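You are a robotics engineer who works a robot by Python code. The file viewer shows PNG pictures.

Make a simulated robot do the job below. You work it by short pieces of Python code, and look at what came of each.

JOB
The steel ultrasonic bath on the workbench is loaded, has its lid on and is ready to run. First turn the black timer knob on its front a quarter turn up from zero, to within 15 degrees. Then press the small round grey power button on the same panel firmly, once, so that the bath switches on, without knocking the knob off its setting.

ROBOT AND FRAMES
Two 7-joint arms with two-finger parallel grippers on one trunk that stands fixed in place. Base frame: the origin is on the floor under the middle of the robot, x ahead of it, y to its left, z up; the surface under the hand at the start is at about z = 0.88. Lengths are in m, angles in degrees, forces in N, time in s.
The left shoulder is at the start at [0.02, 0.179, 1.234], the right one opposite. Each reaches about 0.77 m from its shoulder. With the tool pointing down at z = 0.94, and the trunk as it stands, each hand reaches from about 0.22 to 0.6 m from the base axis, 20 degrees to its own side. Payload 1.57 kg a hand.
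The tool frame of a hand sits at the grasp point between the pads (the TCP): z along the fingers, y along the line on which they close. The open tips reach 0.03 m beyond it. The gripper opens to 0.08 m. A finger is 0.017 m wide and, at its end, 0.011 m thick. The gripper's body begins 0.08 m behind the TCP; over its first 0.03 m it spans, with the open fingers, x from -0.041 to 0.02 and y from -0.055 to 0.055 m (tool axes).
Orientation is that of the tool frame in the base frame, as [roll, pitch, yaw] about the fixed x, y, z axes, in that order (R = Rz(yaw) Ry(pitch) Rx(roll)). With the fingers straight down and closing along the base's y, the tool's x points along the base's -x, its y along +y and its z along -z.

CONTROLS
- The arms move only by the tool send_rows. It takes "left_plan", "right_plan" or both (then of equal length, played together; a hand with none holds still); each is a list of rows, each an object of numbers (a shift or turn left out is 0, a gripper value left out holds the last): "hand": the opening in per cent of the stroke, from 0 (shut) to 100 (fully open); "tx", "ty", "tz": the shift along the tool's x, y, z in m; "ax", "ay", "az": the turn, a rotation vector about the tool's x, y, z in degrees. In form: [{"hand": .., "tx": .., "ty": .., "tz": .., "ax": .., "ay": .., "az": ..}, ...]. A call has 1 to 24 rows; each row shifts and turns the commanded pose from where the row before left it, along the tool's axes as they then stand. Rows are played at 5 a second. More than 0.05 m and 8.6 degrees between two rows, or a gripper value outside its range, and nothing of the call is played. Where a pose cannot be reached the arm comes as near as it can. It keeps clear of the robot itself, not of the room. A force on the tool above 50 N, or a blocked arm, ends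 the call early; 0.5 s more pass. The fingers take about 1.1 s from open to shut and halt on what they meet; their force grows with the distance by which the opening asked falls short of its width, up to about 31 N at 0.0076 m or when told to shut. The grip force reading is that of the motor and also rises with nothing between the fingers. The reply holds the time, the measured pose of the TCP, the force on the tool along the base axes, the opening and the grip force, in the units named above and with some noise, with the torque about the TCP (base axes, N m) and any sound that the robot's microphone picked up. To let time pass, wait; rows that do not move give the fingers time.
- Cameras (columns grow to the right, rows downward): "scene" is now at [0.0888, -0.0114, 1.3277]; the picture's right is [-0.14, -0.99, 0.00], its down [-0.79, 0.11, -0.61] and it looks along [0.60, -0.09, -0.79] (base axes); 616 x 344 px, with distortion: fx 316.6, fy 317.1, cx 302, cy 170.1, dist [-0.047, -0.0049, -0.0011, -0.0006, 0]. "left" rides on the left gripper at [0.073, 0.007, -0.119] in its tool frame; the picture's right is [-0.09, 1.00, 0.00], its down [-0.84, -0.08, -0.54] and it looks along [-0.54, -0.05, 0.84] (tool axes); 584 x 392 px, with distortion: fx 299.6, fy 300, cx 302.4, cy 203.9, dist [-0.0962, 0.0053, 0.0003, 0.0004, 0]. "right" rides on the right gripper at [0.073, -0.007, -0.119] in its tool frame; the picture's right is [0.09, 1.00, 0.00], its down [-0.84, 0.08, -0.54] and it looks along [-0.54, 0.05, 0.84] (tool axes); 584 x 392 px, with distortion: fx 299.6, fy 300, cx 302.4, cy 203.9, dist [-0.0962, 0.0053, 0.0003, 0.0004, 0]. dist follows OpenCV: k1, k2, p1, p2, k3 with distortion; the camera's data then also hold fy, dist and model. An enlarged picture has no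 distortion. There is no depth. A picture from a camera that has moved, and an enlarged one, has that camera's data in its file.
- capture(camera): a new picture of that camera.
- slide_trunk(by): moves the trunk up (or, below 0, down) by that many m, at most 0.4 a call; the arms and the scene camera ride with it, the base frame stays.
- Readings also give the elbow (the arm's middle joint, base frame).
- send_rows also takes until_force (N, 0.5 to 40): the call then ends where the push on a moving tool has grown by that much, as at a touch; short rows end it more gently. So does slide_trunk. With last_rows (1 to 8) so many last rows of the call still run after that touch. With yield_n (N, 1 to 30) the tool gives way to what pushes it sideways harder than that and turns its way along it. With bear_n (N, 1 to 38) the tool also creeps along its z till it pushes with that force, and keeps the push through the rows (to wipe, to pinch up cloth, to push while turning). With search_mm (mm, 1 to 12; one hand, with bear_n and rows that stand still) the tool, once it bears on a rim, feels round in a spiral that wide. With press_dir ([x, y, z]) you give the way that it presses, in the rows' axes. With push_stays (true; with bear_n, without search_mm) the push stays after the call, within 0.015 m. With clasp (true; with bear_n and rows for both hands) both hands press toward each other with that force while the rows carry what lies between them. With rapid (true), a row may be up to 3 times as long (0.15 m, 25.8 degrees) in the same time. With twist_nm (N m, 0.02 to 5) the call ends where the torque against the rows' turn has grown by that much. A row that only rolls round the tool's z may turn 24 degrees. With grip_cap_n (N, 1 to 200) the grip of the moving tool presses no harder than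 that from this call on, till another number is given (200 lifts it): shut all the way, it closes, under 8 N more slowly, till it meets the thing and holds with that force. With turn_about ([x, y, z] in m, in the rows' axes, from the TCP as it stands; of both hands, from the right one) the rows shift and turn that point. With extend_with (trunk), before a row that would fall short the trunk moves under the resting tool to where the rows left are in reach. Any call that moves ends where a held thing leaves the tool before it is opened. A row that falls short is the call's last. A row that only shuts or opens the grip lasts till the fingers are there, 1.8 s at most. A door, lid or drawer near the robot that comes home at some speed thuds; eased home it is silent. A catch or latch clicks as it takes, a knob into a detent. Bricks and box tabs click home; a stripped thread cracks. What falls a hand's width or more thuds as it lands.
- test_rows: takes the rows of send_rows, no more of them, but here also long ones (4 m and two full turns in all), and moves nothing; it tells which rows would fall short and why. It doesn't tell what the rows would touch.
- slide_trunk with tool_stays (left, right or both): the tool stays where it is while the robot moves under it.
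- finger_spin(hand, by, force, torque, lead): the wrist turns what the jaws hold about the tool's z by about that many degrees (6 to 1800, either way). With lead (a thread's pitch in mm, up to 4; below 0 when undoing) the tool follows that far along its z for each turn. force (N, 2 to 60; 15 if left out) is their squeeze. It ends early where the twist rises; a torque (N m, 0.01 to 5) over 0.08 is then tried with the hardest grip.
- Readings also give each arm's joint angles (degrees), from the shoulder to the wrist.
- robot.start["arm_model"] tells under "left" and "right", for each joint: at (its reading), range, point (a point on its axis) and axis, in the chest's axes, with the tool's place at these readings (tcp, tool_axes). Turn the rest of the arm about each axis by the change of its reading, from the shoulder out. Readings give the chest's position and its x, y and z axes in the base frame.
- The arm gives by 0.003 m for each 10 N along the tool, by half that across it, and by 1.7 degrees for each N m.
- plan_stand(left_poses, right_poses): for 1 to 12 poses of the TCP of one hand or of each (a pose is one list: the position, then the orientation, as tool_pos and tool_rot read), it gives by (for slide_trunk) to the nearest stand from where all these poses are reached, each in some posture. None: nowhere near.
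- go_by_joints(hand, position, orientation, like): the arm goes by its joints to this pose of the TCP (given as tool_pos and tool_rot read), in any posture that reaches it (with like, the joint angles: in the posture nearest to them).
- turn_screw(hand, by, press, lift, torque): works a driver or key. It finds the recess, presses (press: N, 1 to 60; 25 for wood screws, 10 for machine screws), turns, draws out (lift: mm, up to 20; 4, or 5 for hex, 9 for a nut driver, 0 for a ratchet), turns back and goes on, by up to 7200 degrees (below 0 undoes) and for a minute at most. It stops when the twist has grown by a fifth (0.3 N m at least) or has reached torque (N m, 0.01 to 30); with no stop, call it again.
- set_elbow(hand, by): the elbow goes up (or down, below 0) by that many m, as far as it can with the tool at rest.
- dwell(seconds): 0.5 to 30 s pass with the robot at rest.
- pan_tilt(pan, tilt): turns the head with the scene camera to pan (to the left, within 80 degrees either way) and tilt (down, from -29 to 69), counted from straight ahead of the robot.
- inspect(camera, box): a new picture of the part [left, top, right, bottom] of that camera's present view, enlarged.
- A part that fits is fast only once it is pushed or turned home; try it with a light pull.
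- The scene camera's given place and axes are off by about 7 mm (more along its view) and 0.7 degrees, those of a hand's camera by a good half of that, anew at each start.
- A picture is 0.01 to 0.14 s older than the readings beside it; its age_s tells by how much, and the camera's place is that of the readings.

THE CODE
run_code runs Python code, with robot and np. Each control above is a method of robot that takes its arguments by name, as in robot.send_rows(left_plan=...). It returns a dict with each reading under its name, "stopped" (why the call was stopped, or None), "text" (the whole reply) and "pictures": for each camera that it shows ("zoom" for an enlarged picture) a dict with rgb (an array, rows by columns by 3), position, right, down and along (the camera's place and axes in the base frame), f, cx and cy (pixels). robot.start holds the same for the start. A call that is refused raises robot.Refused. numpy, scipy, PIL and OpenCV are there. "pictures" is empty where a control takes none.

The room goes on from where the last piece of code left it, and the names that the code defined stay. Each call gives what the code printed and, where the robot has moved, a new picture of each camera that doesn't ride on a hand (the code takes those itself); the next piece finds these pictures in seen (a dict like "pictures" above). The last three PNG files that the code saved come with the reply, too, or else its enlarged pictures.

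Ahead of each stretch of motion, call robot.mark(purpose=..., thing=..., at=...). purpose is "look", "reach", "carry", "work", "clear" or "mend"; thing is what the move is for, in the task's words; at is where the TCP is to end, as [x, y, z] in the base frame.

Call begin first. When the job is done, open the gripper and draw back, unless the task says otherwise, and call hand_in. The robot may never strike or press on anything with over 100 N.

Request:
begin()

```text
The code runs in /workdir/runs/start0.
time: 0.0
left_tool_pos: [0.3933, 0.0793, 1.1267]
left_tool_rot: [-180.0, 0.1, 180.0]
left_wrist_force: [0.3, 0.0, 0.0]
left_wrist_torque: [0.01, 0.02, 0.0]
left_grip_width: 0.0802
left_grasp_force: 0.1
left_joint angles: [94.5, 32.4, -75.7, 101.1, -82.8, 105.6, -109.8]
left_elbow: [0.276, 0.3116, 1.2623]
right_tool_pos: [0.4499, -0.2562, 1.0761]
right_tool_rot: [180.0, 0.0, -180.0]
right_wrist_force: [0.7, -0.7, -0.4]
right_wrist_torque: [0.0, 0.02, -0.03]
right_grip_width: 0.0802
right_grasp_force: 0.0
right_joint angles: [75.4, 48.6, -57.5, 89.0, -100.7, 110.9, -144.4]
right_elbow: [0.2259, -0.3851, 1.197]
trunk travel left (down, up): [-0.287, 0.283]
chest position: [-0.0004, -0.0008, 1.2352]
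chest axes: [[1.0, 0.0, 0.0], [0.0, 1.0, 0.0], [0.0, 0.0, 1.0]]
head pan, tilt: [-8.3, 52.5]
at 0 s; pictures: scene
```

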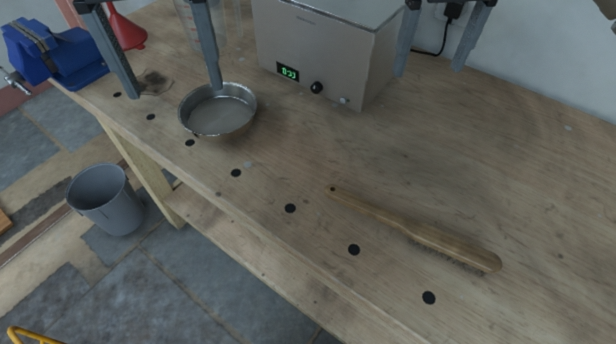

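```python
from PIL import Image
print(robot.start.keys())
s=robot.start['pictures']['scene']
print({k:v for k,v in s.items() if k!='rgb'})
z=robot.inspect(camera='scene',box=[250,30,390,130])
print({k:v for k,v in z['pictures']['zoom'].items() if k!='rgb'}, z['pictures']['zoom']['rgb'].shape)
Image.fromarray(z['pictures']['zoom']['rgb']).save('z.png')
l=robot.capture(camera='left');r=robot.capture(camera='right')
Image.fromarray(l['pictures']['left']['rgb']).save('l.png')
Image.fromarray(r['pictures']['right']['rgb']).save('r.png')
print(robot.start['arm_model'])
print(r['text'])
```

```text
dict_keys(['stopped', 'text', 'time', 'left_tool_pos', 'left_tool_rot', 'left_wrist_force', 'left_wrist_torque', 'left_grip_width', 'left_grasp_force', 'left_joint angles', 'left_elbow', 'right_tool_pos', 'right_tool_rot', 'right_wrist_force', 'right_wrist_torque', 'right_grip_width', 'right_grasp_force', 'right_joint angles', 'right_elbow', 'trunk travel left (down, up)', 'chest position', 'chest axes', 'head pan, tilt', 'pictures', 'arm_model'])
{'position': array([ 0.0888, -0.0114,  1.3277]), 'right': array([-0.1437, -0.9896,  0.    ]), 'down': array([-0.785 ,  0.114 , -0.6089]), 'along': array([ 0.6026, -0.0875, -0.7932]), 'f': 316.6, 'cx': 302.0, 'cy': 170.1, 'fy': 317.1, 'dist': array([-0.047 , -0.0049, -0.0011, -0.0006,  0.    ]), 'model': 'radial', 'age_s': 0.032}
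{'position': array([ 0.0888, -0.0114,  1.3277]), 'right': array([-0.1437, -0.9896,  0.    ]), 'down': array([-0.785 ,  0.114 , -0.6089]), 'along': array([ 0.6026, -0.0875, -0.7932]), 'f': 1080.3, 'cx': 245.2, 'cy': 483.2, 'age_s': 0.032} (346, 616, 3)
{'left': {'at': [94.51, 32.4, -75.69, 101.11, -82.8, 105.61, -109.78], 'range': [[-66.0, 170.0], [-23.0, 147.0], [-147.0, 147.0], [2.0, 144.0], [-164.0, 164.0], [-115.0, 115.0], [-172.0, 172.0]], 'point': [[0.02, 0.1132, 0.0], [0.02, 0.1792, 0.0], [0.0935, 0.226, 0.0058], [0.2792, 0.3121, 0.0275], [0.3334, 0.2446, 0.0541], [0.3931, 0.079, 0.1032], [0.3931, 0.079, 0.0482]], 'axis': [[0.0, -1.0, 0.0], [-0.0787, 0.0, 0.9969], [-0.8417, -0.5358, -0.0665], [0.2083, -0.2087, -0.9555], [-0.3267, 0.906, -0.2691], [0.9407, 0.3391, -0.0001], [0.0001, 0.0001, 1.0]], 'slides': [False, False, False, False, False, False, False], 'tcp': [0.3931, 0.079, -0.1068], 'tool_axes': [[-1.0, -0.0007, 0.0001], [-0.0007, 1.0, -0.0001], [-0.0001, -0.0001, -1.0]]}, 'right': {'at': [75.35, 48.64, -57.52, 89.0, -100.72, 110.89, -144.38], 'range': [[-66.0, 170.0], [-23.0, 147.0], [-147.0, 147.0], [2.0, 144.0], [-164.0, 164.0], [-115.0, 115.0], [-172.0, 172.0]], 'point': [[0.02, -0.1132, 0.0], [0.02, -0.1792, 0.0], [0.0759, -0.2448, -0.0146], [0.2274, -0.382, -0.0385], [0.3104, -0.3567, -0.0127], [0.4492, -0.2572, 0.0524], [0.4492, -0.2573, -0.0026]], 'axis': [[0.0, -1.0, 0.0], [-0.2529, 0.0, -0.9675], [0.6393, -0.7506, -0.1671], [-0.1767, -0.3548, 0.9181], [0.7594, 0.5443, 0.3565], [-0.5824, 0.8129, -0.0005], [0.0002, -0.0005, -1.0]], 'slides': [False, False, False, False, False, False, False], 'tcp': [0.4493, -0.2573, -0.1576], 'tool_axes': [[-1.0, -0.0001, -0.0002], [-0.0001, 1.0, -0.0005], [0.0002, -0.0005, -1.0]]}}
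taken
at 0 s; pictures: z.png, l.png, r.png
```

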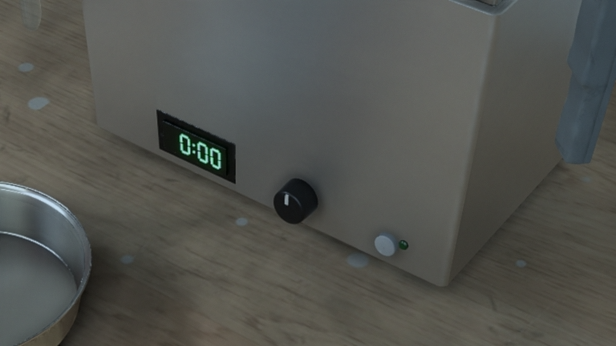

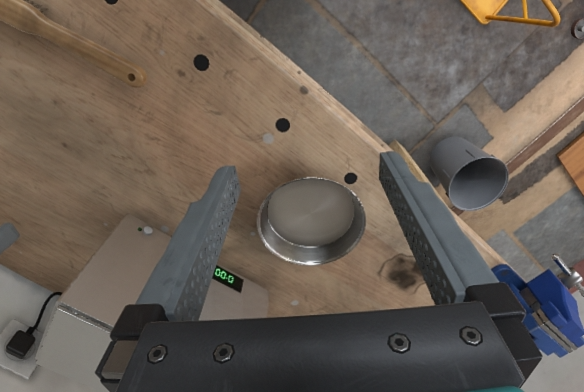

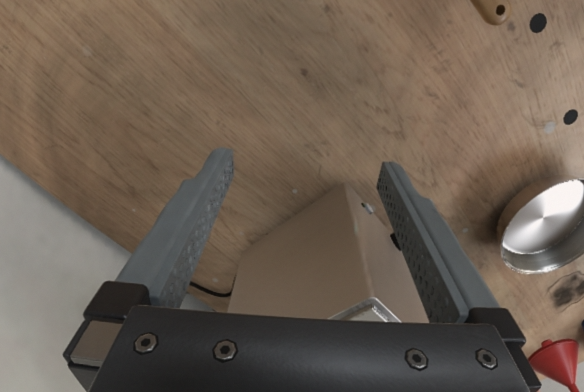

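```python
import cv2
from scipy.spatial.transform import Rotation as Rot
np.set_printoptions(precision=4,suppress=True)
def ray(p,u,v):
    if 'dist' in p:
        K=np.array([[p['f'],0,p['cx']],[0,p.get('fy',p['f']),p['cy']],[0,0,1]])
        x,y=cv2.undistortPoints(np.array([[[u,v]]],float),K,np.array(p['dist'],float))[0,0]
    else:
        x=(u-p['cx'])/p['f'];y=(v-p['cy'])/p.get('fy',p['f'])
    d=x*np.array(p['right'])+y*np.array(p['down'])+np.array(p['along'])
    return np.array(p['position']),d/np.linalg.norm(d)
def onz(p,u,v,z):
    o,d=ray(p,u,v);return o+d*(z-o[2])/d[2]
def onpl(p,u,v,p0,n):
    o,d=ray(p,u,v);return o+d*np.dot(p0-o,n)/np.dot(d,n)
def tri(*rs):
    A=np.zeros((3,3));b=np.zeros(3)
    for o,d in rs:
        M=np.eye(3)-np.outer(d,d);A+=M;b+=M@o
    x=np.linalg.solve(A,b)
    return x,[np.linalg.norm(np.cross(x-o,d)) for o,d in rs]
def proj(p,X):
    d=np.array(X)-p['position'];c=np.array([d@p['right'],d@p['down'],d@p['along']])
    if 'dist' in p:
        K=np.array([[p['f'],0,p['cx']],[0,p.get('fy',p['f']),p['cy']],[0,0,1]])
        return cv2.projectPoints(c[None],np.zeros(3),np.zeros(3),K,np.array(p['dist'],float))[0][0,0]
    return np.array([p['cx']+p['f']*c[0]/c[2],p['cy']+p['f']*c[1]/c[2]])
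def zoom(cam,box,name):
    p=robot.inspect(camera=cam,box=box)['pictures']['zoom'];Image.fromarray(p['rgb']).save(name);return p
S0=s;L0=l['pictures']['left'];R0=r['pictures']['right'];Z0=z['pictures']['zoom']
ZS=zoom('scene',[295,68,375,118],'zs.png')
ZL=zoom('left',[100,195,280,315],'zl.png')
ZR=zoom('right',[310,170,430,260],'zr.png')
for p in (ZS,ZL,ZR): print(p['rgb'].shape,p['f'])
```

```text
(346, 616, 3) 2168.4
(391, 584, 3) 903.4
(391, 584, 3) 1277.8
at 0 s; pictures: zs.png, zl.png, zr.png
```

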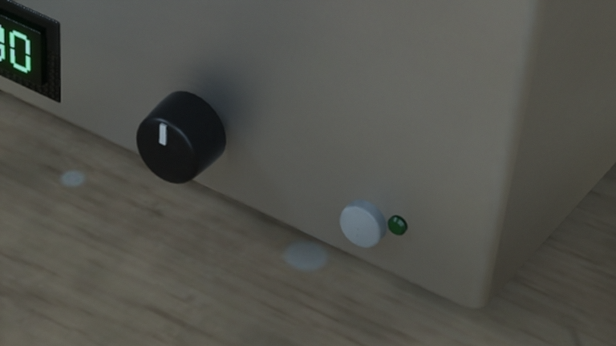

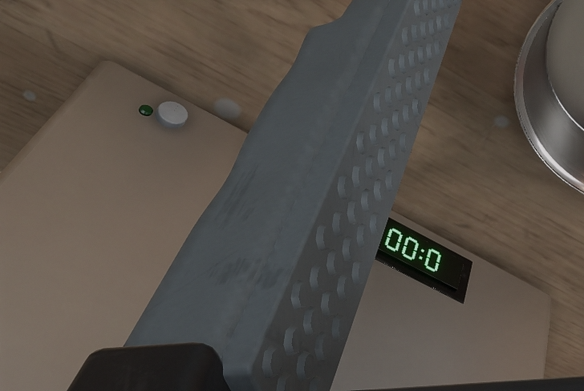

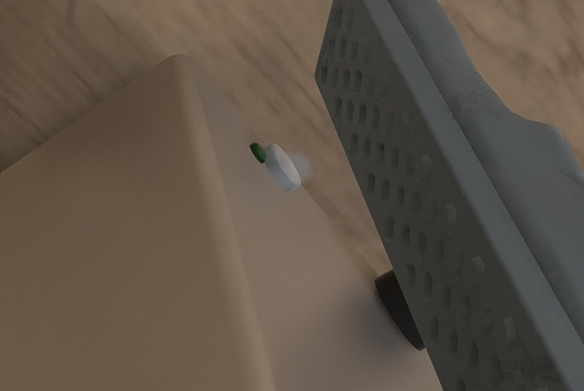

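```python
print('btn',tri(ray(ZS,360,225),ray(ZL,173,112),ray(ZR,287,165)))
print('led',tri(ray(ZS,397,225),ray(ZL,146,110),ray(ZR,259,152)))
print('corner',tri(ray(ZS,480,308),ray(ZL,105,60),ray(ZR,182,54)))
print('stain',tri(ray(ZS,306,256),ray(ZL,227,107)))
print('stain2',tri(ray(ZS,73,178),ray(ZL,501,121)))
print('hole',tri(ray(S0,236,173),ray(L0,283,125),ray(R0,571,117)))
print('hole',tri(ray(S0,290,208),ray(L0,202,62),ray(R0,538,22)))
print('hole',tri(ray(S0,190.5,142.5),ray(L0,350.5,178)))
print('disp TL',tri(ray(Z0,156,109),ray(ZL,464,303)))
print('disp BL',tri(ray(Z0,160,149),ray(ZL,472,261)))
print('left corner',tri(ray(Z0,98,125),ray(ZL,549,291)))
for zt in (0.875,0.88,0.885):
    a=onz(Z0,98,125,zt);b=onz(Z0,441,287,zt);c=onz(Z0,560,163,zt)
    print(a,b,c,np.degrees(np.arctan2(*(a-b)[[1,0]])),np.degrees(np.arctan2(*(c-onz(Z0,448,285,zt))[[1,0]])))
    a=onz(ZL,545,289,zt);b=onz(ZL,110,60,zt);print(a,b,np.degrees(np.arctan2(*(a-b)[[1,0]])))
hs=[onz(S0,*uv,0.88) for uv in [(117,95),(151,117),(190.5,142.5),(236,173),(290,208),(354,249.5),(429,297.5)]]
print(np.array(hs))
print('dish',[onz(S0,*uv,0.91) for uv in [(178,112),(257,105),(222,82),(215,136)]])
print('dishL',[onz(L0,*uv,0.91) for uv in [(257,222),(366,220),(312,178),(312,265)]])
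print('brush',[onz(S0,*uv,0.89) for uv in [(328,188),(500,265)]])
```

```text
btn (array([ 0.5639, -0.165 ,  0.9073]), [np.float64(0.005346407766930923), np.float64(0.0019808236580070742), np.float64(0.003914410564122184)])
led (array([ 0.5586, -0.1745,  0.9108]), [np.float64(0.005239586883777386), np.float64(0.0015930738323081518), np.float64(0.004179732878858556)])
corner (array([ 0.5402, -0.1965,  0.8928]), [np.float64(0.0048064261420307335), np.float64(0.0017982729755190471), np.float64(0.003943146579836285)])
stain (array([ 0.5738, -0.149 ,  0.8928]), [np.float64(0.002499199734916907), np.float64(0.0024991997349169274)])
stain2 (array([ 0.6352, -0.0581,  0.8619]), [np.float64(0.03556899899172189), np.float64(0.03556899899172181)])
hole (array([0.4341, 0.0528, 0.883 ]), [np.float64(0.003314170855159993), np.float64(0.001140850581237949), np.float64(0.0032240611242470634)])
hole (array([ 0.3505, -0.0319,  0.8813]), [np.float64(0.0034379818150109234), np.float64(0.0013521785949340026), np.float64(0.004653704118833576)])
hole (array([0.5075, 0.1338, 0.8994]), [np.float64(0.0014011243147348264), np.float64(0.0014011243147348058)])
disp TL (array([ 0.665 , -0.0395,  0.9464]), [np.float64(0.0027563436899194264), np.float64(0.0027563436899195022)])
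disp BL (array([ 0.6651, -0.0401,  0.9184]), [np.float64(0.002484118420955352), np.float64(0.002484118420955366)])
left corner (array([ 0.6853, -0.0029,  0.9247]), [np.float64(0.0034387280124488456), np.float64(0.003438728012449106)])
[ 0.7644 -0.0041  0.875 ] [ 0.5657 -0.2021  0.875 ] [ 0.675  -0.3141  0.875 ] 44.90103639603582 -44.76174710310048
[ 0.7348 -0.0158  0.875 ] [ 0.55   -0.2061  0.875 ] 45.840342260120764
[ 0.757  -0.0042  0.88  ] [ 0.5604 -0.2     0.88  ] [ 0.6685 -0.3107  0.88  ] 44.901036396035785 -44.76174710310046
[ 0.7293 -0.0144  0.88  ] [ 0.5469 -0.2022  0.88  ] 45.840342260120764
[ 0.7495 -0.0043  0.885 ] [ 0.5552 -0.1979  0.885 ] [ 0.662  -0.3074  0.885 ] 44.9010363960358 -44.76174710310045
[ 0.7237 -0.013   0.885 ] [ 0.5438 -0.1983  0.885 ] 45.840342260120764
[[ 0.6963  0.317   0.88  ]
 [ 0.6108  0.229   0.88  ]
 [ 0.5257  0.1417  0.88  ]
 [ 0.4393  0.056   0.88  ]
 [ 0.3546 -0.0302  0.88  ]
 [ 0.2691 -0.1165  0.88  ]
 [ 0.1844 -0.2026  0.88  ]]
dish [array([0.5822, 0.1617, 0.91  ]), array([0.5794, 0.0074, 0.91  ]), array([0.6642, 0.0772, 0.91  ]), array([0.5061, 0.088 , 0.91  ])]
dishL [array([0.5596, 0.0009, 0.91  ]), array([0.5703, 0.1524, 0.91  ]), array([0.498 , 0.0825, 0.91  ]), array([0.6486, 0.0711, 0.91  ])]
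brush [array([ 0.3778, -0.0973,  0.89  ]), array([ 0.2086, -0.3187,  0.89  ])]
at 0 s; pictures: none, as the robot has not moved
```

```python
ZD=zoom('scene',[160,65,290,150],'zd.png')
ZDL=zoom('left',[235,165,390,275],'zdl.png')
ZDR=zoom('right',[434,170,584,285],'zdr.png')
robot.mark(purpose='look',thing='ultrasonic bath',at=[0.3933,0.0793,1.1267])
o=robot.pan_tilt(pan=-8.3,tilt=31)
print(o['text'])
```

```text
time: 1.2
left_tool_pos: [0.3933, 0.0793, 1.1267]
left_tool_rot: [-180.0, 0.1, 180.0]
left_wrist_force: [-0.2, 0.5, 0.0]
left_wrist_torque: [0.0, 0.01, 0.01]
left_grip_width: 0.0802
left_grasp_force: 0.1
left_joint angles: [94.5, 32.4, -75.7, 101.1, -82.8, 105.6, -109.8]
left_elbow: [0.276, 0.3116, 1.2623]
right_tool_pos: [0.4498, -0.2563, 1.0761]
right_tool_rot: [180.0, 0.0, -180.0]
right_wrist_force: [-0.2, 0.4, -0.6]
right_wrist_torque: [0.01, 0.02, 0.0]
right_grip_width: 0.0802
right_grasp_force: 0.0
right_joint angles: [75.4, 48.6, -57.5, 89.0, -100.7, 110.9, -144.4]
right_elbow: [0.2259, -0.3851, 1.197]
trunk travel left (down, up): [-0.287, 0.283]
chest position: [-0.0004, -0.0008, 1.2352]
chest axes: [[1.0, 0.0, 0.0], [0.0, 1.0, 0.0], [0.0, 0.0, 1.0]]
head pan, tilt: [-8.3, 31.0]
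at 1 s; pictures: scene, zd.png, zdl.png, zdr.png
```

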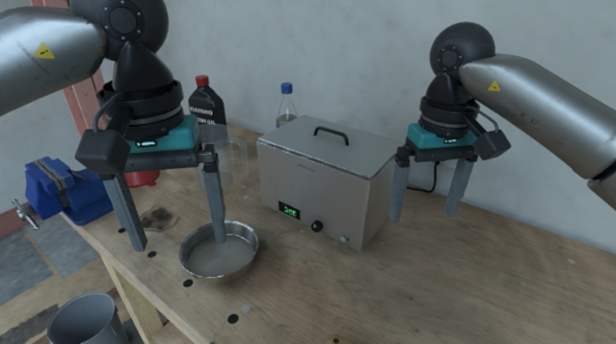

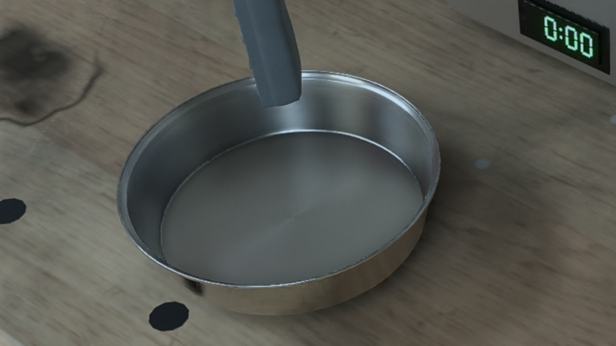

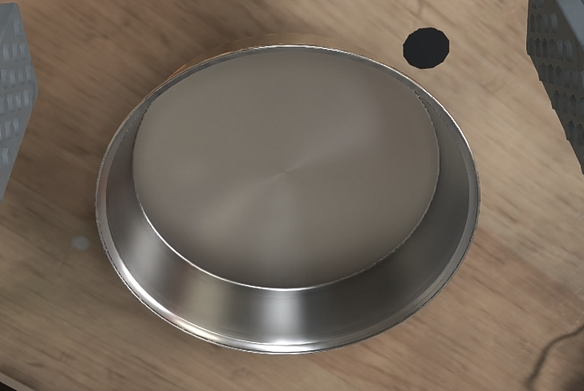

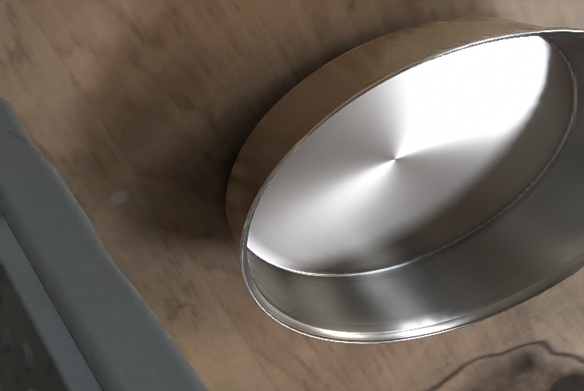

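```python
S1=seen['scene'];print({k:v for k,v in S1.items() if k!='rgb'})
ZB=zoom('scene',[235,105,415,260],'zb.png')
ZK=zoom('scene',[300,210,365,250],'zk.png')
ZH=zoom('scene',[60,70,260,260],'zh.png')
```

```text
{'position': array([ 0.106 , -0.0139,  1.3612]), 'right': array([-0.1437, -0.9896,  0.    ]), 'down': array([-0.5101,  0.0741, -0.8569]), 'along': array([ 0.848 , -0.1231, -0.5155]), 'f': 316.6, 'cx': 302.0, 'cy': 170.1, 'fy': 317.1, 'dist': array([-0.047 , -0.0049, -0.0011, -0.0006,  0.    ]), 'model': 'radial', 'age_s': 0.021}
at 1 s; pictures: zb.png, zk.png, zh.png
```

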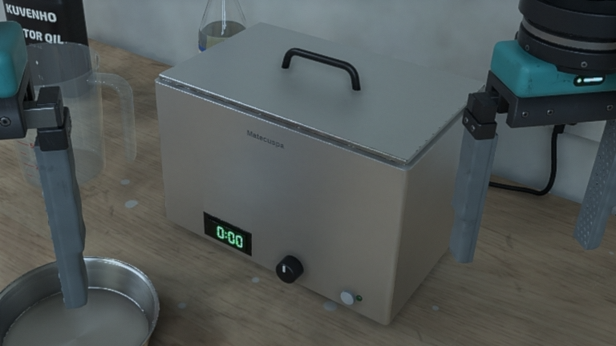

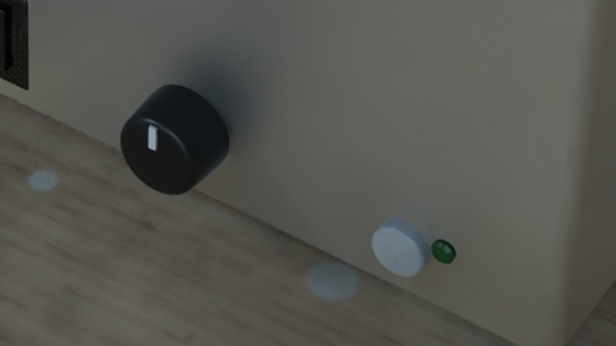

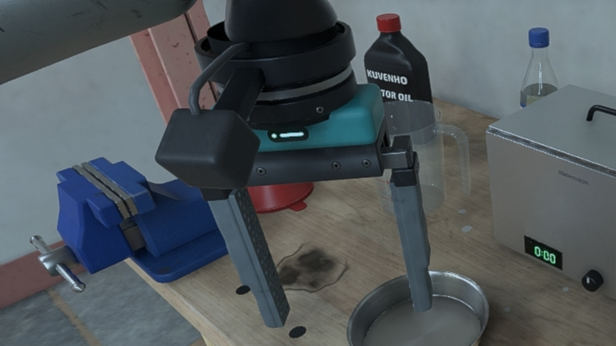

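```python
ZH2=zoom('scene',[375,85,525,230],'zh2.png')
ZF=zoom('scene',[110,200,245,265],'zf.png')
ZF2=zoom('scene',[380,180,470,230],'zf2.png')
```

```text
at 1 s; pictures: zh2.png, zf.png, zf2.png
```

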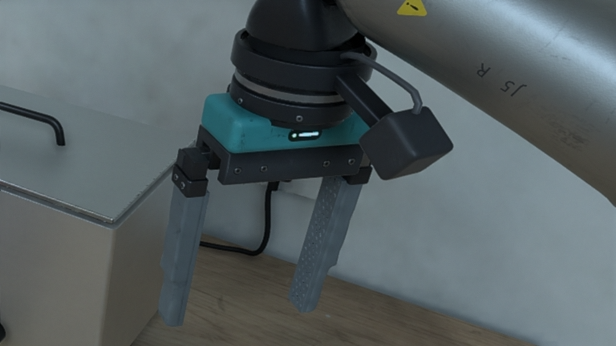

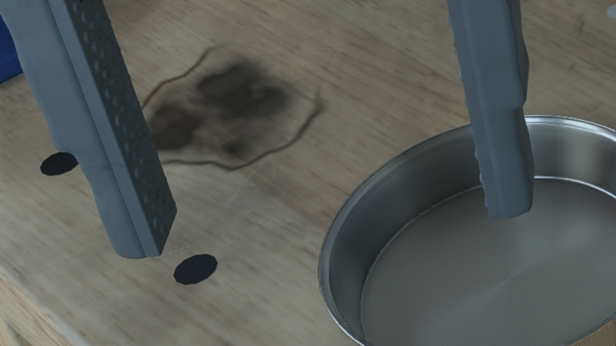

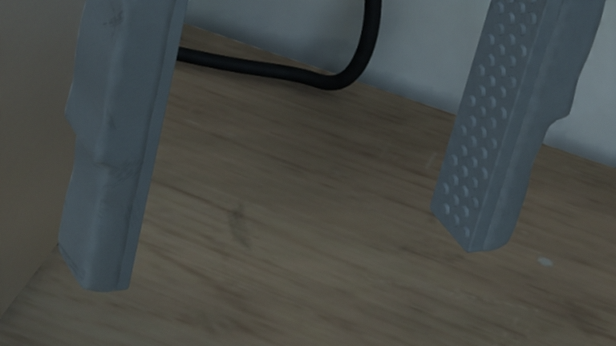

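```python
LF1=zoom('left',[185,150,275,210],'a.png')
LF2=zoom('left',[350,135,440,195],'b.png')
RF1=zoom('right',[180,135,270,195],'c.png')
RF2=zoom('right',[345,145,435,205],'d.png')
im=np.vstack([np.hstack([LF1['rgb'],LF2['rgb']]),np.hstack([RF1['rgb'],RF2['rgb']])])
import os
for f in 'abcd': os.remove(f+'.png')
Image.fromarray(im).save('ft.png')
def pose(o,h): return np.array(o[h+'_tool_pos']),Rot.from_euler('xyz',o[h+'_tool_rot'],degrees=True).as_matrix()
pl,Rl=pose(o,'left');pr,Rr=pose(o,'right')
for nm,P,(p,R) in [('LF1',LF1,(pl,Rl)),('LF2',LF2,(pl,Rl)),('RF1',RF1,(pr,Rr)),('RF2',RF2,(pr,Rr)),('ZF',ZF,(pl,Rl)),('ZF2',ZF2,(pr,Rr))]:
    print(nm,P['f'],P['rgb'].shape,[((x,y),proj(P,p+R@np.array([x,y,0.03])).round()) for x in (0.0085,-0.0085) for y in (0.04,-0.04)])
```

```text
LF1 1897.7 (391, 584, 3) [((0.0085, 0.04), array([1215.,   -2.])), ((0.0085, -0.04), array([280.,  79.])), ((-0.0085, 0.04), array([1208.,  177.])), ((-0.0085, -0.04), array([323., 250.]))]
LF2 1870.2 (391, 584, 3) [((0.0085, 0.04), array([153.,  97.])), ((0.0085, -0.04), array([-768.,  177.])), ((-0.0085, 0.04), array([146., 274.])), ((-0.0085, -0.04), array([-727.,  346.]))]
RF1 1887.0 (391, 584, 3) [((0.0085, 0.04), array([1264.,  182.])), ((0.0085, -0.04), array([334., 103.])), ((-0.0085, 0.04), array([1222.,  351.])), ((-0.0085, -0.04), array([342., 281.]))]
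RF2 1880.7 (391, 584, 3) [((0.0085, 0.04), array([206., 119.])), ((0.0085, -0.04), array([-720.,   40.])), ((-0.0085, 0.04), array([164., 287.])), ((-0.0085, -0.04), array([-713.,  217.]))]
ZF 1398.4 (346, 616, 3) [((0.0085, 0.04), array([194., 262.])), ((0.0085, -0.04), array([514., 230.])), ((-0.0085, 0.04), array([211., 215.])), ((-0.0085, -0.04), array([519., 185.]))]
ZF2 2104.4 (346, 616, 3) [((0.0085, 0.04), array([158., 312.])), ((0.0085, -0.04), array([490., 278.])), ((-0.0085, 0.04), array([127., 263.])), ((-0.0085, -0.04), array([451., 232.]))]
at 1 s; pictures: ft.png
```

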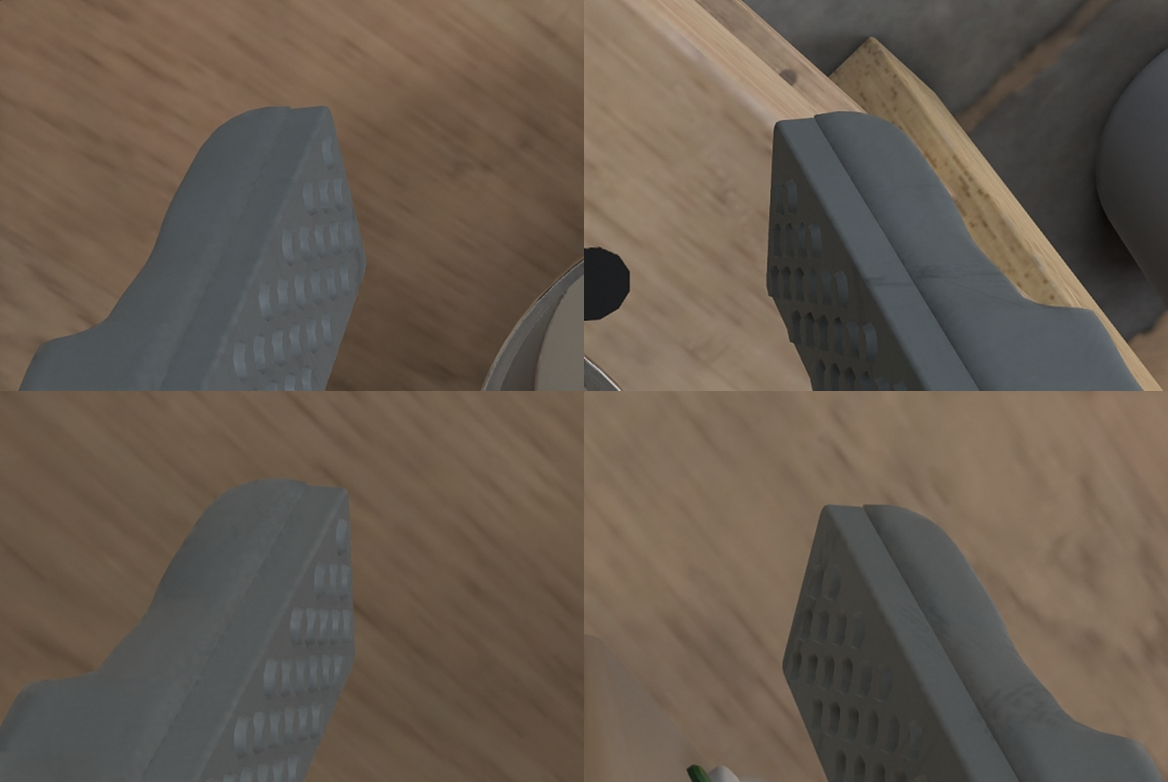

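```python
from scipy.optimize import least_squares
def corr(p,e):
    C=np.array([p['right'],p['down'],p['along']]).T
    u,_,vt=np.linalg.svd(C);C=u@vt
    C2=C@Rot.from_rotvec(e[3:]).as_matrix()
    q=dict(p);q['position']=np.array(p['position'])+C@e[:3];q['right'],q['down'],q['along']=C2.T
    return q
fing=[('l',LF1,(pl,Rl),1,-1,(328,105)),('l',LF1,(pl,Rl),-1,-1,(366,268)),('l',LF2,(pl,Rl),1,1,(192,121)),('l',LF2,(pl,Rl),-1,1,(183,290)),
('r',RF1,(pr,Rr),1,-1,(348,96)),('r',RF1,(pr,Rr),-1,-1,(354,269)),('r',RF2,(pr,Rr),1,1,(239,114)),('r',RF2,(pr,Rr),-1,1,(198,277)),
('s',ZF,(pl,Rl),1,1,(160,256)),('s',ZF,(pl,Rl),-1,1,(177,209)),('s',ZF,(pl,Rl),1,-1,(489,219)),
('s',ZF2,(pr,Rr),1,1,(129,290)),('s',ZF2,(pr,Rr),1,-1,(467,253)),('s',ZF2,(pr,Rr),-1,-1,(431,208))]
pts={'btn':[('s',ZS,(360,225)),('l',ZL,(173,112)),('r',ZR,(287,165)),('s',ZK,(397,252))],
'led':[('s',ZS,(397,225)),('l',ZL,(146,110)),('r',ZR,(259,152)),('s',ZK,(443,251))],
'stain':[('s',ZS,(306,256)),('l',ZL,(227,107)),('s',ZK,(332,281))],
'stain3':[('s',ZD,(483,163)),('l',ZL,(501,121)),('l',ZDL,(80,243)),('r',ZDR,(119,198))],
'stain4':[('s',Z0,(521,264)),('l',ZL,(29,95))],
'h1':[('s',ZD,(169,316)),('l',ZDL,(426,48)),('s',ZF,(195.5,269))],
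'h2':[('s',S0,(236,173)),('l',L0,(283,125)),('r',R0,(571,117))],
'h3':[('s',S0,(290,208)),('l',L0,(202,62)),('r',R0,(538,22))],
'dishc':[('l',ZDL,(286,172)),('r',ZDR,(395,158))],
'dTL':[('s',Z0,(156,109)),('l',ZL,(464,303))],
'dBL':[('s',Z0,(160,149)),('l',ZL,(472,261))],
'bh':[('s',S0,(332.5,189)),('l',L0,(133,76)),('r',R0,(500,10))]}
ontable=['stain','stain3','stain4','h1','h2','h3']
def solve():
    names=list(pts)
    X0=[tri(*[ray(P,*uv) for c,P,uv in pts[n]])[0] for n in names]
    def un(x):
        return {'s':x[:6],'l':x[6:12],'r':x[12:18]},x[18:22],dict(zip(names,x[22:].reshape(-1,3)))
    def res(x):
        E,(w,tz,gy,zt),X=un(x);r=[]
        r+=list(E['s']/np.array([.004,.004,.006,.008,.008,.008]))
        for c in 'lr': r+=list(E[c]/np.array([.0025,.0025,.0035,.005,.005,.005]))
        r+=[(w-.0085)/.0005,(tz-.03)/.001,(gy-.04)/.0005,(zt-.88)/.01]
        for c,P,(p,R),sx,sy,uv in fing:
            r+=list((proj(corr(P,E[c]),p+R@np.array([sx*w,sy*gy,tz]))-uv)/3.5)
        for n in names:
            for c,P,uv in pts[n]:
                r+=list((proj(corr(P,E[c]),X[n])-uv)/max(0.7,P['f']*0.0012))
            if n in ontable: r.append((X[n][2]-zt)/.0005)
        return np.array(r)
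    x0=np.r_[np.zeros(18),.0085,.03,.04,.88,np.ravel(X0)]
    so=least_squares(res,x0,x_scale=0.01)
    sd=np.sqrt(np.diag(np.linalg.inv(so.jac.T@so.jac)))
    return un(so.x),un(sd),so
(E,g,X),(sE,sg,sX),so=solve()
print(so.cost,len(so.fun),np.abs(so.fun).max());print(E,g,sg)
for n in X: print(n,X[n],sX[n])
zt=g[3]
hs=np.array([onz(corr(S0,E['s']),*uv,zt) for uv in [(117,95),(151,117),(190.5,142.5),(236,173),(290,208),(354,249.5),(429,297.5)]])
print(np.degrees(np.arctan2(*(hs[0]-hs[-1])[[1,0]])))
for P,c,u1,u2,zz in [(Z0,'s',(98,125),(441,287),.89),(ZL,'l',(545,289),(110,60),.89),(ZB,'s',(160,73),(408,161),1.06),(ZB,'s',(168,220),(386,325),.89)]:
    a=onz(corr(P,E[c]),*u1,zz);b=onz(corr(P,E[c]),*u2,zz);print(a,b,np.degrees(np.arctan2(*(a-b)[[1,0]])))
# dish rim
rim=[('s',ZD,[(117,200),(320,70),(440,165),(250,288),(160,120),(400,95),(400,235),(150,255)]),('l',ZDL,[(95,200),(480,200),(290,353),(300,45),(150,305),(420,310)]),('r',ZDR,[(241,260),(380,343),(550,30),(500,315),(300,155)])]
def rr(x):
    return [np.linalg.norm(onz(corr(P,E[c]),*uv,x[2])[:2]-x[:2])-x[3] for c,P,L in rim for uv in L]
d=least_squares(rr,[.57,.08,.91,.075]);print('dish',d.x,np.abs(d.fun).max());dish=d.x
```

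```text
4401.339774938866 126 53.202540594130134
{'s': array([ 0.0123,  0.01  , -0.006 ,  0.0072, -0.0134, -0.0341]), 'l': array([-0.0158, -0.0004, -0.031 , -0.0109,  0.0577,  0.0109]), 'r': array([-0.0008,  0.0001, -0.0174, -0.0148, -0.0089,  0.0008])} [0.0095 0.0299 0.0453 0.8838] [0.0001 0.0009 0.0003 0.0019]
btn [ 0.5674 -0.1669  0.9063] [0.0013 0.0005 0.0018]
led [ 0.5618 -0.1767  0.91  ] [0.0013 0.0005 0.0018]
stain [ 0.5835 -0.1549  0.883 ] [0.0016 0.0008 0.002 ]
stain3 [ 0.609  -0.0109  0.8826] [0.0016 0.0006 0.002 ]
stain4 [ 0.5661 -0.2493  0.8839] [0.0016 0.0011 0.002 ]
h1 [0.5275 0.162  0.8861] [0.0014 0.001  0.002 ]
h2 [0.4303 0.0572 0.8836] [0.0012 0.0008 0.002 ]
h3 [ 0.343  -0.0317  0.8838] [0.001  0.0007 0.0019]
dishc [0.5697 0.0876 0.8947] [0.0016 0.0009 0.0022]
dTL [ 0.6962 -0.0396  0.9293] [0.0041 0.001  0.0034]
dBL [ 0.7011 -0.0401  0.8947] [0.0043 0.0011 0.0038]
bh [ 0.3437 -0.1     0.9249] [0.0008 0.0006 0.0016]
47.54607085183532
[0.734  0.0035 0.89  ] [ 0.5489 -0.196   0.89  ] 47.15836311768361
[ 0.7388 -0.0035  0.89  ] [ 0.5434 -0.1948  0.89  ] 44.39090683358512
[ 0.7361 -0.0097  1.06  ] [ 0.5548 -0.2077  1.06  ] 47.519596087416815
[ 0.7211 -0.0104  0.89  ] [ 0.5442 -0.2069  0.89  ] 48.00661592728525
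dish [0.567  0.088  0.9235 0.0788] 0.013168509732422187
at 1 s; pictures: none, as the robot has not moved
```

```python
pts['h1']=pts['h1'][:2]
(E,g,X),(sE,sg,sX),so=solve()
print(so.cost,len(so.fun),np.abs(so.fun).max());print(E,g,sg)
for n in X: print(n,X[n],sX[n],[(c,(proj(corr(P,E[c]),X[n])-uv).round(1)) for c,P,uv in pts[n]])
zt=g[3]
hs=np.array([onz(corr(S0,E['s']),*uv,zt) for uv in [(117,95),(151,117),(190.5,142.5),(236,173),(290,208),(354,249.5),(429,297.5)]])
print(np.degrees(np.arctan2(*(hs[0]-hs[-1])[[1,0]])))
for P,c,u1,u2,zz in [(Z0,'s',(98,125),(441,287),.89),(ZL,'l',(545,289),(110,60),.89),(ZB,'s',(160,73),(408,161),1.06),(ZB,'s',(168,220),(386,325),.89)]:
    a=onz(corr(P,E[c]),*u1,zz);b=onz(corr(P,E[c]),*u2,zz);print(a,b,np.degrees(np.arctan2(*(a-b)[[1,0]])))
d=least_squares(rr,[.57,.08,.91,.075]);print('dish',d.x,np.abs(d.fun).max());dish=d.x
```

```text
9.515500891548893 124 1.3850463029899405
{'s': array([ 0.0042,  0.0006,  0.0038, -0.0081,  0.0058,  0.0052]), 'l': array([-0.0035, -0.0016, -0.004 , -0.0022, -0.0016,  0.0008]), 'r': array([-0.0013,  0.0011,  0.0013,  0.0021, -0.0042, -0.0003])} [0.0083 0.0297 0.0405 0.8798] [0.0001 0.0009 0.0003 0.0019]
btn [ 0.5614 -0.1707  0.9061] [0.0012 0.0005 0.0018] [('s', array([-0.5, -0.4])), ('l', array([-0.2,  0.3])), ('r', array([-0.2, -0.3])), ('s', array([-0.9,  0.8]))]
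led [ 0.556  -0.1801  0.9098] [0.0012 0.0005 0.0017] [('s', array([ 0.1, -1.1])), ('l', array([-0.2, -0.5])), ('r', array([-0.1,  0.7])), ('s', array([-0.6,  2.1]))]
stain [ 0.5798 -0.1612  0.8798] [0.0016 0.0009 0.0019] [('s', array([ 0.3, -0.6])), ('l', array([0. , 0.4])), ('s', array([-0.2,  2.8]))]
stain3 [ 0.602  -0.0222  0.8799] [0.0015 0.0006 0.0019] [('s', array([-0. ,  0.1])), ('l', array([0.1, 0.4])), ('l', array([0.2, 0.1])), ('r', array([-0.2, -0.5]))]
stain4 [ 0.5624 -0.2589  0.8798] [0.0016 0.0012 0.0019] [('s', array([ 0.1, -0.7])), ('l', array([ 0.1, -0.4]))]
h1 [0.5179 0.1321 0.8798] [0.0013 0.0009 0.0019] [('s', array([ 0.6, -0.2])), ('l', array([ 0.3, -0.1]))]
h2 [0.4335 0.0479 0.8798] [0.0011 0.0008 0.0019] [('s', array([-0. , -0.4])), ('l', array([ 0.2, -0.1])), ('r', array([-0.2, -0.3]))]
h3 [ 0.3487 -0.0368  0.8796] [0.0009 0.0007 0.0019] [('s', array([0.2, 0.1])), ('l', array([-0.4, -0.1])), ('r', array([0.4, 0.4]))]
dishc [0.564  0.0725 0.8914] [0.0015 0.0008 0.0021] [('l', array([-0. , -0.2])), ('r', array([-0. ,  0.2]))]
dTL [ 0.6851 -0.051   0.926 ] [0.0037 0.0011 0.0032] [('s', array([-0.1,  0.1])), ('l', array([-0. ,  0.1]))]
dBL [ 0.6851 -0.0518  0.8966] [0.0038 0.0012 0.0035] [('s', array([-0. ,  0.1])), ('l', array([-0.,  0.]))]
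bh [ 0.3495 -0.1035  0.9179] [0.0008 0.0006 0.0016] [('s', array([-0.1,  0.3])), ('l', array([-0.1,  0.5])), ('r', array([ 0. , -0.2]))]
45.13866320088995
[ 0.7267 -0.0139  0.89  ] [ 0.5387 -0.2008  0.89  ] 44.820689192126345
[ 0.7187 -0.0167  0.89  ] [ 0.5392 -0.2007  0.89  ] 45.71311499725647
[ 0.7381 -0.0195  1.06  ] [ 0.5482 -0.2062  1.06  ] 44.51614278361551
[ 0.7248 -0.0153  0.89  ] [ 0.5399 -0.2024  0.89  ] 45.321691856685526
dish [0.5626 0.0725 0.9226 0.074 ] 0.0025081064399087444
at 1 s; pictures: none, as the robot has not moved
```

```python
ang=np.radians(45.2)
lf=np.array([np.cos(ang),np.sin(ang),0]);A=np.array([np.sin(ang),-np.cos(ang),0]);up=np.array([0,0,1.])
for n in ('btn','led','dTL','dBL'): print(n,X[n]@A,X[n]@lf,X[n][2])
DP=0.523
from scipy.spatial import ConvexHull
tt=np.linspace(0,2*np.pi,72,endpoint=False)
def circ(c,r): return c+r*(np.outer(np.cos(tt),lf)+np.outer(np.sin(tt),up))
def projm(p,Xs):
    d=Xs-p['position'];zc=d@p['along']
    return np.c_[p['cx']+p['f']*(d@p['right'])/zc,p['cy']+p['f']*(d@p['down'])/zc]
def outline(P,seed,th):
    gr=cv2.GaussianBlur(P['rgb'][:,:,0].astype(np.float32),(0,0),1.0)
    m=(gr<th).astype(np.uint8)
    m=cv2.morphologyEx(m,cv2.MORPH_CLOSE,np.ones((7,7),np.uint8))
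    n,lab=cv2.connectedComponents(m);m=(lab==lab[seed[1],seed[0]]).astype(np.uint8)
    c=max(cv2.findContours(m,cv2.RETR_EXTERNAL,cv2.CHAIN_APPROX_NONE)[0],key=len)[:,0,:]
    return c.astype(float)
print(ZK['rgb'][80:100,190,0],ZK['rgb'][185:200,175,0])
oK=outline(ZK,(175,165),38);oS=outline(ZS,(178,160),38)
def sil(P,x,dp):
    b=dp*A+x[0]*lf+x[1]*up
    q=projm(P,np.vstack([circ(b,x[2]),circ(b-A*x[3],x[4])]));return q,ConvexHull(q)
def kres(x):
    r=[]
    for P,oo in ((ZK,oK),(ZS,oS)):
        q,h=sil(corr(P,E['s']),x,DP);r+=list((oo@h.equations[:,:2].T+h.equations[:,2]).max(1))
    return r
k=least_squares(kres,[0.345,0.91,0.013,0.018,0.012],x_scale=0.001,loss='soft_l1');print(k.x,np.std(k.fun))
KB=DP*A+k.x[0]*lf+k.x[1]*up;print('knob base',KB)
im=ZK['rgb'].copy();q,h=sil(corr(ZK,E['s']),k.x,DP)
for u in q: cv2.circle(im,tuple(u.round().astype(int)),0,(255,0,0))
Image.fromarray(im).save('kfit.png')
# hand body: points in tool frame on assumed planes
Hc=corr(ZH,E['s']);H2=corr(ZH2,E['s'])
def trt(a,b):
    o1,d1=ray(Hc,*a);o2,d2=ray(H2,*b)
    return tri((Rl.T@(o1-pl),Rl.T@d1),(Rr.T@(o2-pr),Rr.T@d2))
print('screw',trt((367,162),(351,161)),trt((336,165),(327,163)),trt((260,171),(264,168)))
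def tpl(P,pR,uv,ax,val):
    o,d=ray(P,*uv);o=pR[1].T@(o-pR[0]);d=pR[1].T@d;return o+d*(val-o[ax])/d[ax]
for uv in [(219,184),(229,154),(190,196),(206,194),(232,140)]: print(uv,tpl(H2,(pr,Rr),uv,0,0.02),tpl(H2,(pr,Rr),uv,0,0.01))
for uv in [(198,127),(205,97),(172,180),(178,150)]: print(uv,tpl(H2,(pr,Rr),uv,1,0.042),tpl(H2,(pr,Rr),uv,1,0.055))
for uv in [(231,55),(374,65),(232,85),(160,265),(160,318)]: print(uv,tpl(H2,(pr,Rr),uv,0,0.0))
for uv in [(360,137),(385,180),(453,145),(425,108)]: print(uv,tpl(H2,(pr,Rr),uv,0,0.08))
print('bath top',onpl(corr(ZB,E['s']),408,161,DP*A,A),onpl(corr(ZB,E['s']),160,73,DP*A,A))
```

```text
btn 0.5186302509343826 0.2745141145194618 0.9061410499189371
led 0.521402867503304 0.2640238759341319 0.9098070204828111
dTL 0.5220943187814143 0.4465254711134797 0.9260336476199247
dBL 0.5226020263653411 0.4460316130124233 0.8965526775226
[58 59 58 55 55 54 52 52 46 28 16 17 16 19 18 17 18 19 17 18] [21 22 22 22 22 22 24 23 26 43 71 82 83 82 82]
[0.3355 0.911  0.0112 0.0144 0.0108] 1.182954197463439
knob base [ 0.6075 -0.1305  0.911 ]
screw (array([ 0.0185, -0.0334, -0.089 ]), [np.float64(0.00011632206256635256), np.float64(0.00011632206256637289)]) (array([ 0.0196, -0.0182, -0.0894]), [np.float64(7.271084160205592e-05), np.float64(7.271084160207922e-05)]) (array([ 0.0196,  0.0189, -0.0892]), [np.float64(0.00017870468899849098), np.float64(0.00017870468899851158)])
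(219, 184) [ 0.02    0.0437 -0.0818] [ 0.01    0.0376 -0.0756]
(229, 154) [ 0.02    0.0416 -0.1001] [ 0.01    0.0355 -0.0944]
(190, 196) [ 0.02    0.0593 -0.0756] [ 0.01    0.0537 -0.0692]
(206, 194) [ 0.02    0.0501 -0.076 ] [ 0.01    0.0442 -0.0696]
(232, 140) [ 0.02    0.0416 -0.1084] [ 0.01    0.0355 -0.103 ]
(198, 127) [-0.017   0.042  -0.0984] [ 0.0068  0.055  -0.1107]
(205, 97) [-0.0155  0.042  -0.1177] [ 0.0082  0.055  -0.1287]
(172, 180) [-0.0368  0.042  -0.0521] [-0.0117  0.055  -0.0674]
(178, 150) [-0.0359  0.042  -0.0739] [-0.0108  0.055  -0.0878]
(231, 55) [ 0.      0.0404 -0.1478]
(374, 65) [-0.     -0.0445 -0.1373]
(232, 85) [-0.      0.0363 -0.1308]
(160, 265) [ 0.      0.0592 -0.0144]
(160, 318) [0.     0.0527 0.0286]
(360, 137) [ 0.08    0.0175 -0.1377]
(385, 180) [ 0.08   -0.0024 -0.1141]
(453, 145) [ 0.08   -0.031  -0.1299]
(425, 108) [ 0.08   -0.0097 -0.1497]
bath top [ 0.5371 -0.2014  1.0676] [ 0.7178 -0.0194  1.0696]
at 1 s; pictures: kfit.png
```

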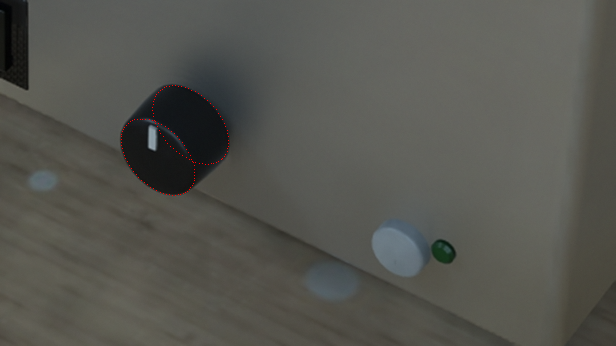

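```python
def Rtool(th,ph):
    t=np.radians(th)
    z=A*np.cos(t)-up*np.sin(t);x=A*np.sin(t)+up*np.cos(t);y=np.cross(z,x)
    return Rot.from_rotvec(A*np.radians(ph)).as_matrix()@np.array([x,y,z]).T
def gpose(th,ph,gap=0.003,rho=-0.002,kb=None):
    kb=KB if kb is None else kb
    R=Rtool(th,ph);rad=Rot.from_rotvec(A*np.radians(ph)).apply(up)
    tip=kb-A*(gap+0.0085*np.sin(np.radians(th)))+rho*rad
    return tip-0.03*R[:,2],R
def box(x,y,z,n=7):
    return np.array(np.meshgrid(np.linspace(*x,n),np.linspace(*y,n),np.linspace(*z,n))).reshape(3,-1).T
def handpts(op,side=1):
    h=op/2;d={}
    d['tips']=np.vstack([box((-.0085,.0085),(s*h,s*(h+.011)),(-.005,.03)) for s in (1,-1)])
    d['fing']=np.vstack([box((-.01,.01),(s*h,s*(h+.019)),(-.09,-.005)) for s in (1,-1)])
    d['body']=box((-.041,.022),(-.044,.044),(-.13,-.08))
    d['flange']=np.vstack([np.c_[.046*np.cos(tt),.046*np.sin(tt),np.full(72,zz)] for zz in (-.13,-.16,-.19,-.21,-.24)])
    d['cam']=Rot.from_euler('y',-33,degrees=True).apply(box((-.021,.021),(-.021,.021),(-.035,0.002)))+[.073,.007*side,-.119]
    return d
from scipy.spatial import cKDTree
RH=np.vstack(list(handpts(.08,-1).values()))
def clear(p,R,op,prr=None):
    T=cKDTree(RH@Rr.T+(pr if prr is None else prr));out={}
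    for n,Q in handpts(op).items():
        W=Q@R.T+p
        rd=np.linalg.norm(W[:,:2]-dish[:2],axis=1)-dish[3];dz=W[:,2]-dish[2]
        dd=np.where((rd>0)|(dz>0),np.hypot(np.maximum(rd,0),np.maximum(dz,0)),np.maximum(rd,dz))
        out[n]=np.array([(W[:,2]-zt).min(),dd.min(),(DP-W@A).min(),T.query(W)[0].min()])
    return out
M=robot.start['arm_model']['left']
def fk(q,chest):
    R=np.eye(3);t=np.zeros(3);J=[]
    for i in range(7):
        a=np.array(M['axis'][i]);c=np.array(M['point'][i]);J.append(R@c+t+chest)
        Ri=Rot.from_rotvec(a/np.linalg.norm(a)*np.radians(q[i]-M['at'][i])).as_matrix()
        t=t+R@(c-Ri@c);R=R@Ri
    return R@np.array(M['tcp'])+t+chest,R@np.array(M['tool_axes']).T,J
sh=np.array([0.02,0.179,1.235])
for th in (30,35,40,45):
    for ph in (-45,-35,-25,45,55,65):
        p,R=gpose(th,ph);c=clear(p,R,0.034);w=p-0.21*R[:,2]-sh
        print(th,ph,'tips tab %.0f'%(c['tips'][0]*1e3),'rest tab/dish/bath/right',(np.min([c[n] for n in c if n!='tips'],0)*1e3).round(),'wrist d %.3f horiz %.3f'%(np.linalg.norm(w),np.linalg.norm(w[:2])))
for e in (2,20,30,40,50,60):
    q=list(M['at']);q[3]=e;J=fk(q,np.zeros(3))[2];print(e,np.linalg.norm(J[5]-J[1]))
```

```text
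30 -45 tips tab 5 rest tab/dish/bath/right [ 11. -16.  33. 173.] wrist d 0.558 horiz 0.503
30 -35 tips tab 8 rest tab/dish/bath/right [ 16.  -9.  33. 171.] wrist d 0.545 horiz 0.495
30 -25 tips tab 11 rest tab/dish/bath/right [ 22.  -3.  33. 162.] wrist d 0.532 horiz 0.486
30 45 tips tab 5 rest tab/dish/bath/right [11. 46. 33. 51.] wrist d 0.496 horiz 0.434
30 55 tips tab 3 rest tab/dish/bath/right [ 5. 53. 33. 51.] wrist d 0.501 horiz 0.431
30 65 tips tab 2 rest tab/dish/bath/right [-1. 57. 33. 60.] wrist d 0.509 horiz 0.429
35 -45 tips tab 5 rest tab/dish/bath/right [ 13. -13.  31. 174.] wrist d 0.567 horiz 0.519
35 -35 tips tab 8 rest tab/dish/bath/right [ 19.  -6.  31. 171.] wrist d 0.552 horiz 0.509
35 -25 tips tab 11 rest tab/dish/bath/right [ 25.   1.  31. 162.] wrist d 0.538 horiz 0.499
35 45 tips tab 5 rest tab/dish/bath/right [13. 56. 31. 36.] wrist d 0.497 horiz 0.442
35 55 tips tab 3 rest tab/dish/bath/right [ 7. 62. 31. 36.] wrist d 0.503 horiz 0.438
35 65 tips tab 2 rest tab/dish/bath/right [ 3. 67. 31. 49.] wrist d 0.511 horiz 0.436
40 -45 tips tab 5 rest tab/dish/bath/right [ 15.  -9.  29. 174.] wrist d 0.578 horiz 0.536
40 -35 tips tab 8 rest tab/dish/bath/right [ 21.  -2.  29. 171.] wrist d 0.561 horiz 0.525
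40 -25 tips tab 12 rest tab/dish/bath/right [ 28.   7.  29. 161.] wrist d 0.545 horiz 0.513
40 45 tips tab 5 rest tab/dish/bath/right [15. 66. 29. 22.] wrist d 0.500 horiz 0.451
40 55 tips tab 3 rest tab/dish/bath/right [ 9. 72. 29. 23.] wrist d 0.507 horiz 0.448
40 65 tips tab 2 rest tab/dish/bath/right [ 4. 77. 29. 43.] wrist d 0.516 horiz 0.446
45 -45 tips tab 6 rest tab/dish/bath/right [ 17.  -5.  27. 175.] wrist d 0.590 horiz 0.553
45 -35 tips tab 9 rest tab/dish/bath/right [ 23.   3.  27. 171.] wrist d 0.572 horiz 0.541
45 -25 tips tab 12 rest tab/dish/bath/right [ 30.  13.  27. 161.] wrist d 0.555 horiz 0.528
45 45 tips tab 6 rest tab/dish/bath/right [17. 76. 27. 14.] wrist d 0.506 horiz 0.462
45 55 tips tab 4 rest tab/dish/bath/right [11. 82. 27. 15.] wrist d 0.513 horiz 0.460
45 65 tips tab 2 rest tab/dish/bath/right [ 5. 87. 27. 41.] wrist d 0.523 horiz 0.458
2 0.5608824412172745
20 0.5613159432000531
30 0.5555807641117847
40 0.5456243001113894
50 0.5315227194059143
60 0.5133839529042286
at 1 s; pictures: none, as the robot has not moved
```

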